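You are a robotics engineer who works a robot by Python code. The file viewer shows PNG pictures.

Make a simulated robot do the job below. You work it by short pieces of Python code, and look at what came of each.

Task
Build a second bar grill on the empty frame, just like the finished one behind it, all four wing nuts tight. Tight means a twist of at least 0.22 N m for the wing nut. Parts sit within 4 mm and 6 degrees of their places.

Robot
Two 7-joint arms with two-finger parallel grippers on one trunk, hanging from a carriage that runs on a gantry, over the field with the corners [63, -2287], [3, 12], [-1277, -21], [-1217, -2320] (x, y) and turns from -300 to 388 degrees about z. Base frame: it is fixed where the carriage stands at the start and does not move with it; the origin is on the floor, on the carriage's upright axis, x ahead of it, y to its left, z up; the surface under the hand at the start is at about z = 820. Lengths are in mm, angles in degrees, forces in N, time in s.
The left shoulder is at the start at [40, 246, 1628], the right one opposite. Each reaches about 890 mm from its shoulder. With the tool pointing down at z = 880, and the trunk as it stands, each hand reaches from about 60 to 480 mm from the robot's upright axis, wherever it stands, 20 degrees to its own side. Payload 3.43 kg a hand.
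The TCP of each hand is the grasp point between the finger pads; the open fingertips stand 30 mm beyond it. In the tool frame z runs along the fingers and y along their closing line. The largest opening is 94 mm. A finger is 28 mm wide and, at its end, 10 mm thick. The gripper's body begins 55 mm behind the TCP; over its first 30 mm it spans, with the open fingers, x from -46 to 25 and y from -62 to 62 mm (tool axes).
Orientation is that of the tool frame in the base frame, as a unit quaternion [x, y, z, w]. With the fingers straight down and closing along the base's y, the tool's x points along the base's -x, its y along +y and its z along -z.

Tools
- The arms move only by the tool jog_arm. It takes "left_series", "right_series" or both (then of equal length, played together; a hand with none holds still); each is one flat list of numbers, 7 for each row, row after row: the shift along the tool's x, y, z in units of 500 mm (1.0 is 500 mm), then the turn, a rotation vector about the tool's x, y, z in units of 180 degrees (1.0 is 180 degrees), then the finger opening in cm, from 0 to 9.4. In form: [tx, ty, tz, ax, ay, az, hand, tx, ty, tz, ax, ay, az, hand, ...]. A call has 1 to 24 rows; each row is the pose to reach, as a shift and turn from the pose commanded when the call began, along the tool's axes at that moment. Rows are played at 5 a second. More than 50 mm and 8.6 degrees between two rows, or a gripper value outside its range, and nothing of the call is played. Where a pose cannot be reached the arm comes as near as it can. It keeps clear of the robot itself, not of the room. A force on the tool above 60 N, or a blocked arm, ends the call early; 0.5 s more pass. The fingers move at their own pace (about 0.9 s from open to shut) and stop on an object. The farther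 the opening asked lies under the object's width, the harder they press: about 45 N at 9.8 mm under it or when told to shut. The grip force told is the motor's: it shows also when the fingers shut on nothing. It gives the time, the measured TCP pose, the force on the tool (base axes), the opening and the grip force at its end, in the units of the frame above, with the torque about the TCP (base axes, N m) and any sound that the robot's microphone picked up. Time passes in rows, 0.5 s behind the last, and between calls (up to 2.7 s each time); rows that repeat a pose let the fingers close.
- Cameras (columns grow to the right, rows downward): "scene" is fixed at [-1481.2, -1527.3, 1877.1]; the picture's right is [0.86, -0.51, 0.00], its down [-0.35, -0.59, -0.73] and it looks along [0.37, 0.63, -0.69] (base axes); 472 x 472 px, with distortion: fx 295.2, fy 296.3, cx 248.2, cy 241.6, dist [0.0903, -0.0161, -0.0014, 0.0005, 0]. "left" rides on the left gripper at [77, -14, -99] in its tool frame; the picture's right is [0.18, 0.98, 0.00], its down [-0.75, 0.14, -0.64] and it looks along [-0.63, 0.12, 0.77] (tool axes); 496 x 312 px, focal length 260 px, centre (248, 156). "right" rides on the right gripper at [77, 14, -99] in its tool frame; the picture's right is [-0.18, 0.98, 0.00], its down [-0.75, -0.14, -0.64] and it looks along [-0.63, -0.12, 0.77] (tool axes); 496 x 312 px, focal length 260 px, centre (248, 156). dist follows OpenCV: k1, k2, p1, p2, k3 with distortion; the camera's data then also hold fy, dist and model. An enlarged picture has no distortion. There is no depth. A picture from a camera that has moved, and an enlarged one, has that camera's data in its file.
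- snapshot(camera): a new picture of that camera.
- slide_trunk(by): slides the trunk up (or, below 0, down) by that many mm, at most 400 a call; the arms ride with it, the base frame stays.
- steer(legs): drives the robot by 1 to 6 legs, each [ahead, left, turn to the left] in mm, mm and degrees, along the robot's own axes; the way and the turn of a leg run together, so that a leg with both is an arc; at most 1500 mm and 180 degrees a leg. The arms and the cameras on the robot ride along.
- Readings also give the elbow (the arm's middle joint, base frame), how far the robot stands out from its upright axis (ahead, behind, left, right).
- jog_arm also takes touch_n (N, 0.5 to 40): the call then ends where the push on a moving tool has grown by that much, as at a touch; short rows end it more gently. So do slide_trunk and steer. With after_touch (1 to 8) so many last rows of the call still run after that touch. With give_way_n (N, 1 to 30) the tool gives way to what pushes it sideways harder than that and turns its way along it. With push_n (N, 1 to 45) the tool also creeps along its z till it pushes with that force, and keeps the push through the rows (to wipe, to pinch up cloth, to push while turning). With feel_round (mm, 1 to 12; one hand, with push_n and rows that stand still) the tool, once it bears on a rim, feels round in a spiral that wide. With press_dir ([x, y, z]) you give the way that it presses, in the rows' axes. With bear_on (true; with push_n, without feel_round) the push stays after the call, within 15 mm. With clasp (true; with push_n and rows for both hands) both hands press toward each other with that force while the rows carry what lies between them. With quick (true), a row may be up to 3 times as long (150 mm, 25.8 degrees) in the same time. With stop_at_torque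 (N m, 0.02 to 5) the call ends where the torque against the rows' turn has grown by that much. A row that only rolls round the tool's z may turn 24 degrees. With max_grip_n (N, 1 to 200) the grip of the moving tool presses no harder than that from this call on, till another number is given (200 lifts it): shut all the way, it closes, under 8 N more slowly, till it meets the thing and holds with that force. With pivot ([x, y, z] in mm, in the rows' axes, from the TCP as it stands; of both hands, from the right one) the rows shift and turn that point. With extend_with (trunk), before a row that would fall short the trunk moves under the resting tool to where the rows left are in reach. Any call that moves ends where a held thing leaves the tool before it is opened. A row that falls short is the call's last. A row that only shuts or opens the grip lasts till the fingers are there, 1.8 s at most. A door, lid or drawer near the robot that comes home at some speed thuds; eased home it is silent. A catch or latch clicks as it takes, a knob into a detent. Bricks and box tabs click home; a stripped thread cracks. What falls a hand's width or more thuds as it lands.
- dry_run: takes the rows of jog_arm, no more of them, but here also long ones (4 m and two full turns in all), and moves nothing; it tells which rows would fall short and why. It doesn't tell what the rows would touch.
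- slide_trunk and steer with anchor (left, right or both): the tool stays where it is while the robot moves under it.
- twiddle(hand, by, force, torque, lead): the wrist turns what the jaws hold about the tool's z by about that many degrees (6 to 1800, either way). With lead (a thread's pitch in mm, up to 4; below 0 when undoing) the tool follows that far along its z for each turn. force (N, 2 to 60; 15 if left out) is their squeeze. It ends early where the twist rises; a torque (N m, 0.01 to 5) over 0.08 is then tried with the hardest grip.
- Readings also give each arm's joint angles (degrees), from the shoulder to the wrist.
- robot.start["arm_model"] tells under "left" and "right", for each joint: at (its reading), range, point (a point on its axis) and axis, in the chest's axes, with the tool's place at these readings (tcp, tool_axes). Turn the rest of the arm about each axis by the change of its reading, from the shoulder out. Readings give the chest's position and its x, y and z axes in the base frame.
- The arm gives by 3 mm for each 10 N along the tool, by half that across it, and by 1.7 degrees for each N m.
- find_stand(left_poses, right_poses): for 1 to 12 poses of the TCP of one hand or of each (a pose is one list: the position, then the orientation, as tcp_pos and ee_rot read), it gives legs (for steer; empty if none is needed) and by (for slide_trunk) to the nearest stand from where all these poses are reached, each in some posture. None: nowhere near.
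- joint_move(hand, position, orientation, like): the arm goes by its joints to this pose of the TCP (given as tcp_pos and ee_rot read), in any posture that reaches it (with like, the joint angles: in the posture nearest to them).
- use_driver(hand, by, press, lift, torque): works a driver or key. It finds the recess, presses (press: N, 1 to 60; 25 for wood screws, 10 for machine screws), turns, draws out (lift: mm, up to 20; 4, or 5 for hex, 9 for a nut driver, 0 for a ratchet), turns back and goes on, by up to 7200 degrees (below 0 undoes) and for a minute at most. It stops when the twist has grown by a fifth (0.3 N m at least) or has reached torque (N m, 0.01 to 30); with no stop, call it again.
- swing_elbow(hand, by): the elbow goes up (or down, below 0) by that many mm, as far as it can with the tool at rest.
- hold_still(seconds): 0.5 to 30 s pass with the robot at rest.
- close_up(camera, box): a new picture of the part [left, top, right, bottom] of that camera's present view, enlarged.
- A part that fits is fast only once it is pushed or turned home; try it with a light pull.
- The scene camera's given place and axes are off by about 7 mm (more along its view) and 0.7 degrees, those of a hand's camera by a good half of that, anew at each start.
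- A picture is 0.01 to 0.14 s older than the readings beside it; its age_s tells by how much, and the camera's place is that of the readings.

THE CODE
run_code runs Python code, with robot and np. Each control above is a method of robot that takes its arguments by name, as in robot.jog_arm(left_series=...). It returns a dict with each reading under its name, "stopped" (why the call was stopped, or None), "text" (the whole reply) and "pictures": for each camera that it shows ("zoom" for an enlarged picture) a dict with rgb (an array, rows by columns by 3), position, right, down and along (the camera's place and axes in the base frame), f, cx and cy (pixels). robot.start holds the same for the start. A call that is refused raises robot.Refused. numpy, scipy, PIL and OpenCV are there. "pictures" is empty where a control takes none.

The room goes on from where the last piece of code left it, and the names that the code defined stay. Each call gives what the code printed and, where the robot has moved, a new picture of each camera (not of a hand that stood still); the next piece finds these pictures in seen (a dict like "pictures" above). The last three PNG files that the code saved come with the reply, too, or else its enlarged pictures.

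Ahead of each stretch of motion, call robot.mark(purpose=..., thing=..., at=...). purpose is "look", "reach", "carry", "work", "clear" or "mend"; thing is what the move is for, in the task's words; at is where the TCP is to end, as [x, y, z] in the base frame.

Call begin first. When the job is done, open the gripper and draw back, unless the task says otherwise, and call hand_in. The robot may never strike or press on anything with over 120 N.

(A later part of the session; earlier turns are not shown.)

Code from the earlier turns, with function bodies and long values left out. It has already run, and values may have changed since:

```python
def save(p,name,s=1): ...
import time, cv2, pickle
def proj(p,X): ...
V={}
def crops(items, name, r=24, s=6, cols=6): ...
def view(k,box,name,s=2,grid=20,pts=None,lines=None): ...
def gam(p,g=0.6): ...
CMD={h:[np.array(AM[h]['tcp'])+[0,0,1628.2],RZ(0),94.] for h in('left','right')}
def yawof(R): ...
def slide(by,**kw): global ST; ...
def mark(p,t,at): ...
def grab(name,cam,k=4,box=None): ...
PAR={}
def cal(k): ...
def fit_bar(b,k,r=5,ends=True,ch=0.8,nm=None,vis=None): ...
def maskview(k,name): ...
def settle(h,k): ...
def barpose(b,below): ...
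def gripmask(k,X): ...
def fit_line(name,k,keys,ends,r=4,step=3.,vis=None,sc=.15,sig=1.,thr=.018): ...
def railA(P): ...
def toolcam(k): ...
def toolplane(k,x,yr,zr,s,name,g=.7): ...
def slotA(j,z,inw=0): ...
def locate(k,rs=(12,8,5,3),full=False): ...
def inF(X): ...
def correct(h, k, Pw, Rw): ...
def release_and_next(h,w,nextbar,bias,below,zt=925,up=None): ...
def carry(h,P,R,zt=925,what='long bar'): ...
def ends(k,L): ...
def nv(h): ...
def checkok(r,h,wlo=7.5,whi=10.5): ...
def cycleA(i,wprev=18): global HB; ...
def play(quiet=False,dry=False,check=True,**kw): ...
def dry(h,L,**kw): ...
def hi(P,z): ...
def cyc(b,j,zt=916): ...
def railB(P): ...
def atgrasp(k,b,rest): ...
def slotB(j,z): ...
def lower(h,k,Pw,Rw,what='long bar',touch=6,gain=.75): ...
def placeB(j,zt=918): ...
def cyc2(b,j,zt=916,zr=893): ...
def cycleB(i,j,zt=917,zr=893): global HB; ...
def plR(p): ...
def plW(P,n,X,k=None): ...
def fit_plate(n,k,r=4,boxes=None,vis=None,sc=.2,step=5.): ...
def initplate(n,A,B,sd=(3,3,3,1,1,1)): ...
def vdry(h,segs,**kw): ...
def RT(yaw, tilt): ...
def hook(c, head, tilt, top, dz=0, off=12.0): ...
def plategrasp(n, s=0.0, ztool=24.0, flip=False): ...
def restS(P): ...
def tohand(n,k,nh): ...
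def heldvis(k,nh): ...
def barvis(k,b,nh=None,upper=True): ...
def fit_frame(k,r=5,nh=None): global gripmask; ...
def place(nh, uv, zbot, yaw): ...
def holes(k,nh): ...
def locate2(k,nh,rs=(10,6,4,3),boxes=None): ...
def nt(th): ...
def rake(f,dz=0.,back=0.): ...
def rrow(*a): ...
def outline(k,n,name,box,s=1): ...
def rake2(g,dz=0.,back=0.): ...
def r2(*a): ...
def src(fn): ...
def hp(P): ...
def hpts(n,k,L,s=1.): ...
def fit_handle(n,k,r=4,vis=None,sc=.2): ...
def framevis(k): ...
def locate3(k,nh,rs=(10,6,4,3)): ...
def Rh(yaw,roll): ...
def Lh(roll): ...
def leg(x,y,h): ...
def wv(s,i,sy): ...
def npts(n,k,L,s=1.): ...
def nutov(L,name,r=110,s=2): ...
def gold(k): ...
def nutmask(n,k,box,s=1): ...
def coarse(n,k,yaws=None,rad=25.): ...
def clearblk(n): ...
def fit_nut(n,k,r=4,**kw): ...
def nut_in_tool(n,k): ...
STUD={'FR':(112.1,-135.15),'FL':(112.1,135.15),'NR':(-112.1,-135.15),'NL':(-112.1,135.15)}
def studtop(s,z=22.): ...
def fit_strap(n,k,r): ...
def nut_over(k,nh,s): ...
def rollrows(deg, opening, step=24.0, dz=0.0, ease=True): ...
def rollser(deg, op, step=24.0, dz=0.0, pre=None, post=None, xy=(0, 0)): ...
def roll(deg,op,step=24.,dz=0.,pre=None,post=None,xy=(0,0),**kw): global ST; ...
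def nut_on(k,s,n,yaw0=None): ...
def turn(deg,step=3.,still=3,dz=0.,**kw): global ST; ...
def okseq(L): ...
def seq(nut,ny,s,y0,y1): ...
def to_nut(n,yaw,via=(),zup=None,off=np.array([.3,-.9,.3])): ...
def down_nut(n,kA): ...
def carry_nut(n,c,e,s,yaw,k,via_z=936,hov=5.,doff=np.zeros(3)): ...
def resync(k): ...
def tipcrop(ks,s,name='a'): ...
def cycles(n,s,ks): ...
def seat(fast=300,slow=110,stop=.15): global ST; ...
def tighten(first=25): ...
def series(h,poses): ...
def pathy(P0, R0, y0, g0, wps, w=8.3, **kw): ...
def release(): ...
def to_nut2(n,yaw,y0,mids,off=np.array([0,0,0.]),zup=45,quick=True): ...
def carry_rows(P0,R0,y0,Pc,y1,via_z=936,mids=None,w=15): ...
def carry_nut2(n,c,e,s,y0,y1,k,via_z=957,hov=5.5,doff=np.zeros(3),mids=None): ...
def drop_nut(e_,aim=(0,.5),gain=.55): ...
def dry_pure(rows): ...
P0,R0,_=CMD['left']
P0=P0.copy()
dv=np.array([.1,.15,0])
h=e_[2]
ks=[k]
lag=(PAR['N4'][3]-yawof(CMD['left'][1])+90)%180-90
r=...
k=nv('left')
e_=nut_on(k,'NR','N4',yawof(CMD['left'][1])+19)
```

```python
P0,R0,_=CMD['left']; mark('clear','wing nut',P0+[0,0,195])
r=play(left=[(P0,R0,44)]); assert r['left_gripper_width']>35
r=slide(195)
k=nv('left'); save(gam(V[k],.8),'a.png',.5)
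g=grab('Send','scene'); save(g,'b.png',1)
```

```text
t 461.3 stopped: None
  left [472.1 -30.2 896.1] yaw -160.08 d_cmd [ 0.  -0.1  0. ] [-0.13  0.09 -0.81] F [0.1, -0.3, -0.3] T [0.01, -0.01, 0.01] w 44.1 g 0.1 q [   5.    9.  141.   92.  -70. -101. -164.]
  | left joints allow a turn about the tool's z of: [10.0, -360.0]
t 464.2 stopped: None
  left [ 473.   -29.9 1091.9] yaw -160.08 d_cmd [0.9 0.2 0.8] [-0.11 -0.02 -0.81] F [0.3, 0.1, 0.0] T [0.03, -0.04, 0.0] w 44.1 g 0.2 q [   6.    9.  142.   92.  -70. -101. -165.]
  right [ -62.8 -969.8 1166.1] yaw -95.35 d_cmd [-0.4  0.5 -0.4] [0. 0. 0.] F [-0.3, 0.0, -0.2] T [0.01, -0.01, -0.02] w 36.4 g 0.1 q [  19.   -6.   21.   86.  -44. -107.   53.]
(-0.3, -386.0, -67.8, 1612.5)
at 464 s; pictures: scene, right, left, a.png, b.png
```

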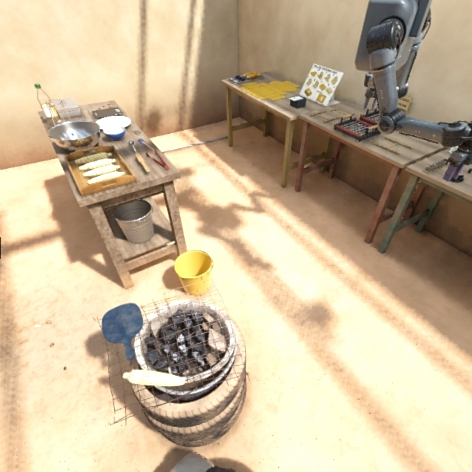

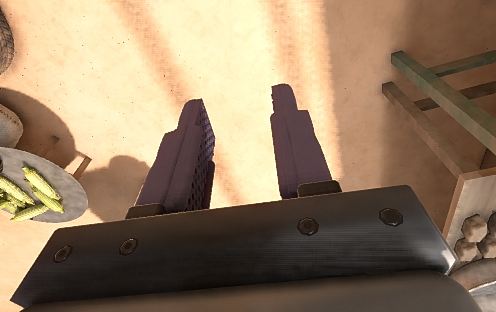

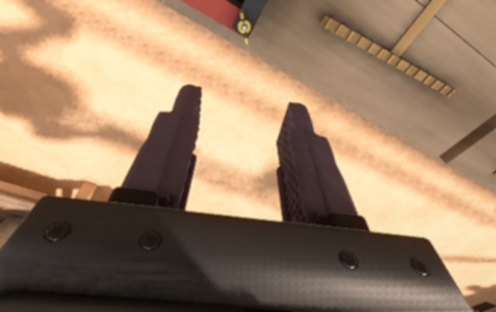

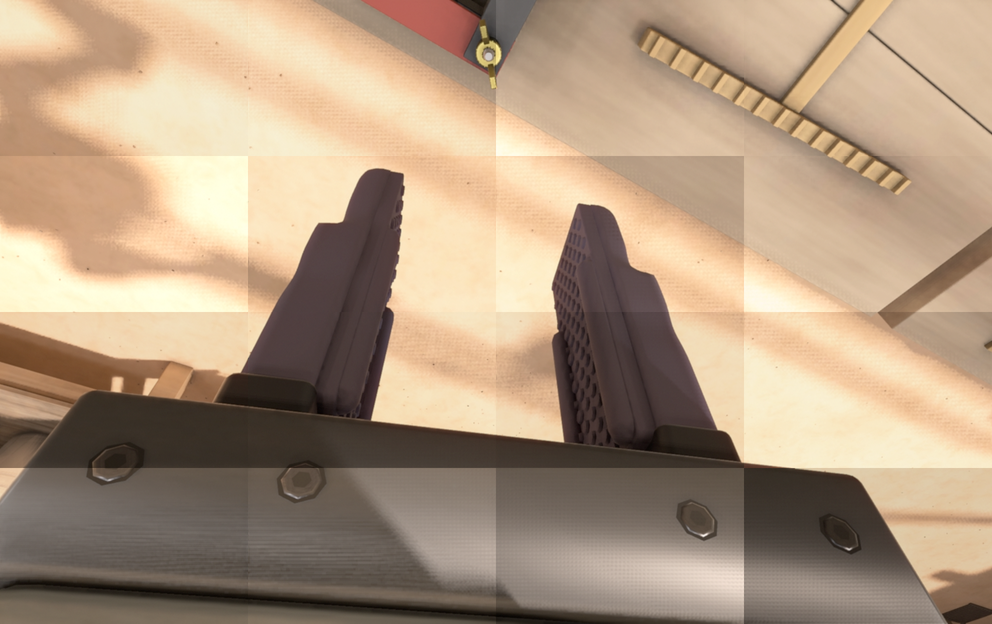

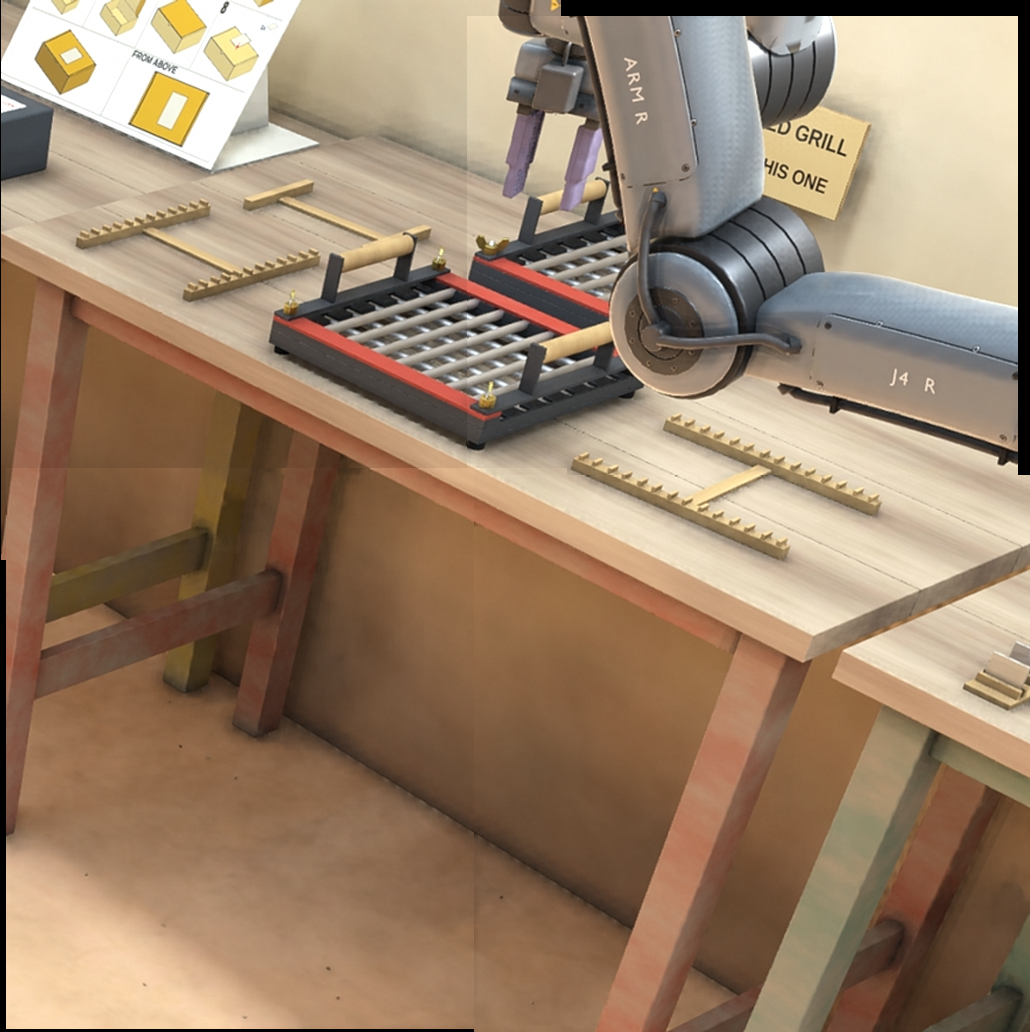

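```python
view('Send',[250,200,660,470],'a',s=3,grid=0)
view('S200',[440,160,860,400],'b',s=3,grid=0)
it=[]
for s_ in STUD:
    X=studtop(s_,15); c_=[]
    for kk in [q for q in V if q[0]=='L' and q[1:].isdigit() and int(q[1:])>=92]:
        cc=cal(kk); u,v=proj(cc,X); dd=(X-cc['position'])@cc['along']
        if dd>50 and 30<u<1950 and 30<v<1200 and not gripmask(kk,X[None])[0]: c_.append((kk,u,v))
    print(s_,[q[0] for q in c_])
    if c_: kk,u,v=c_[-1]; it.append((gam(V[kk],.7),u,v,s_+kk))
crops(it,'c',r=110,s=2)
a_=V['S200']['rgb'][380:450,400:470].astype('f4').mean(2); b_=V['Send']['rgb'][380:450,400:470].astype('f4').mean(2); print('frame shift px',cv2.phaseCorrelate(a_,b_))
```

```text
FR []
FL ['L95', 'L96', 'L97', 'L98', 'L99', 'L100', 'L101', 'L102']
NR ['L111', 'L113', 'L116', 'L117', 'L118', 'L119', 'L120', 'L121', 'L122']
NL ['L105', 'L106', 'L107', 'L108', 'L109', 'L110', 'L111', 'L112']
frame shift px ((-0.07424100467136441, 0.08280621721013404), 0.953421179159188)
at 464 s; pictures: a.png, b.png, c.png
```

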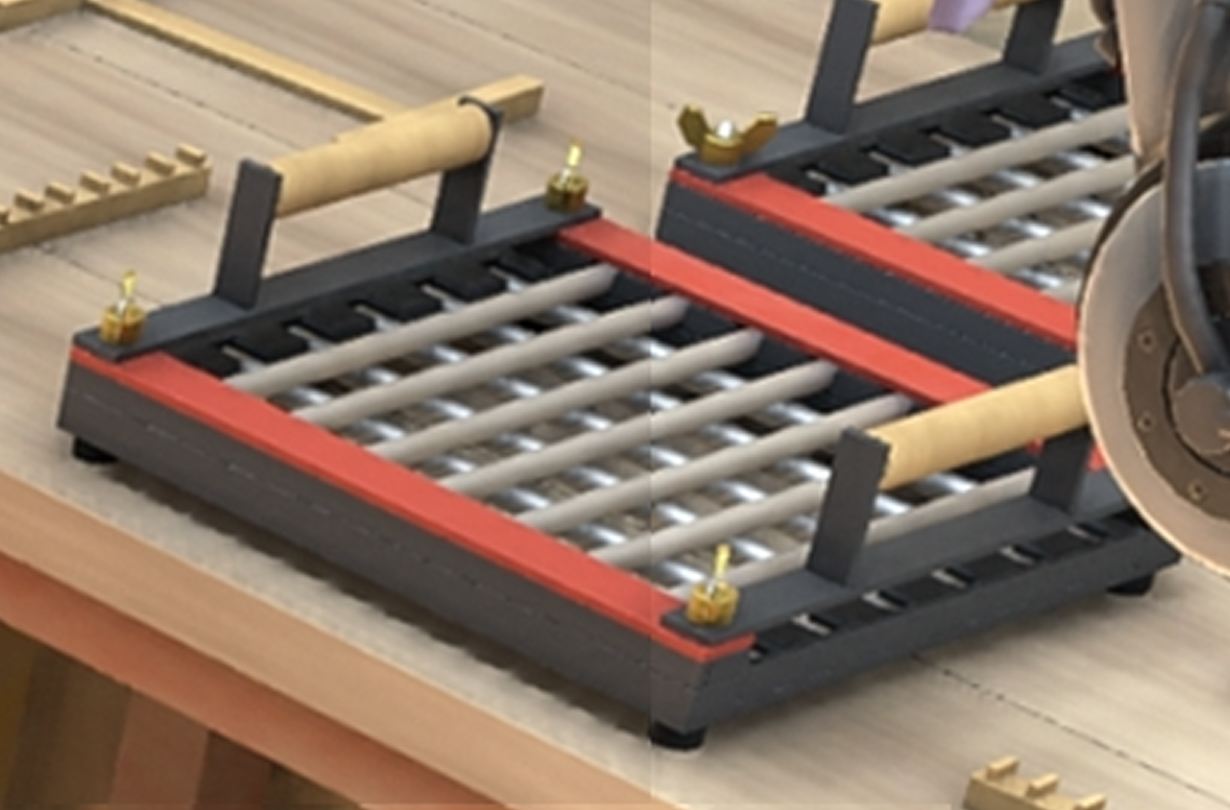

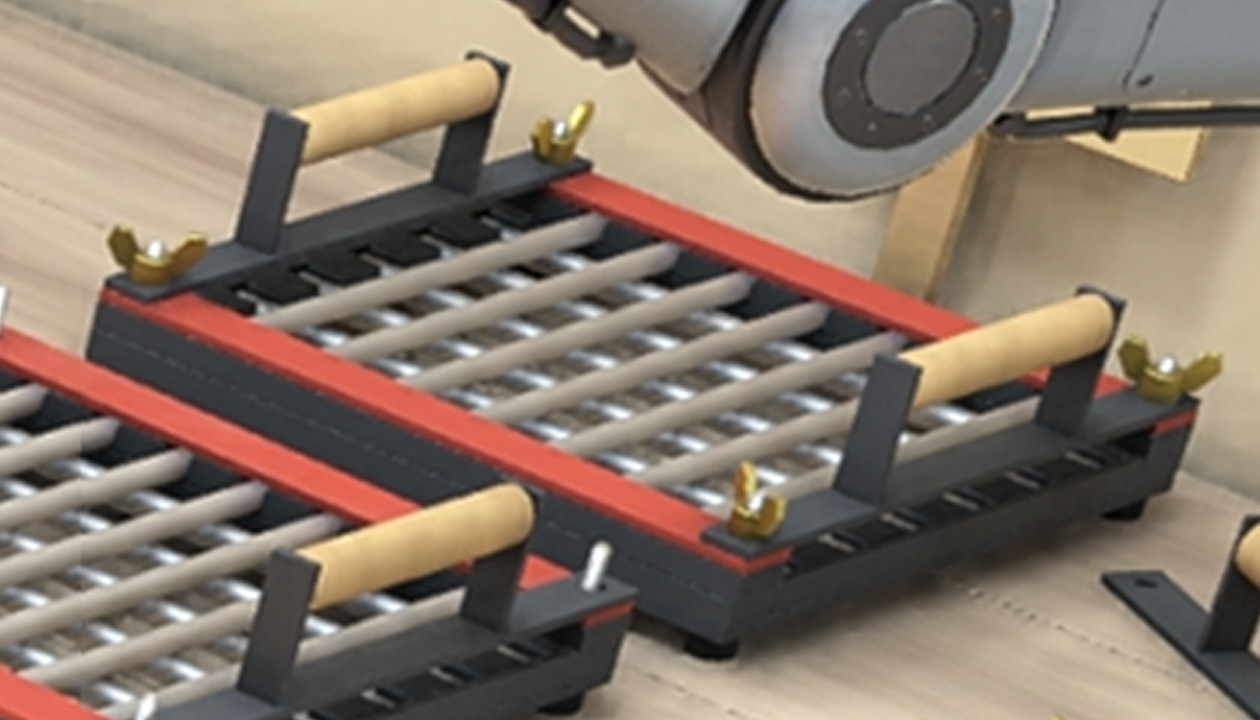

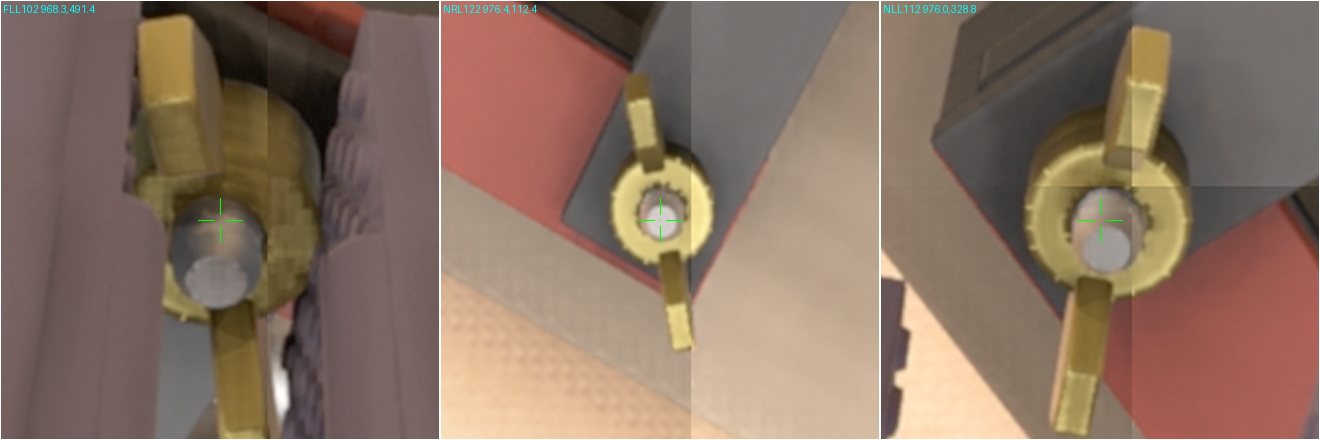

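Request:
hand_in()

```text
Handed in.
```

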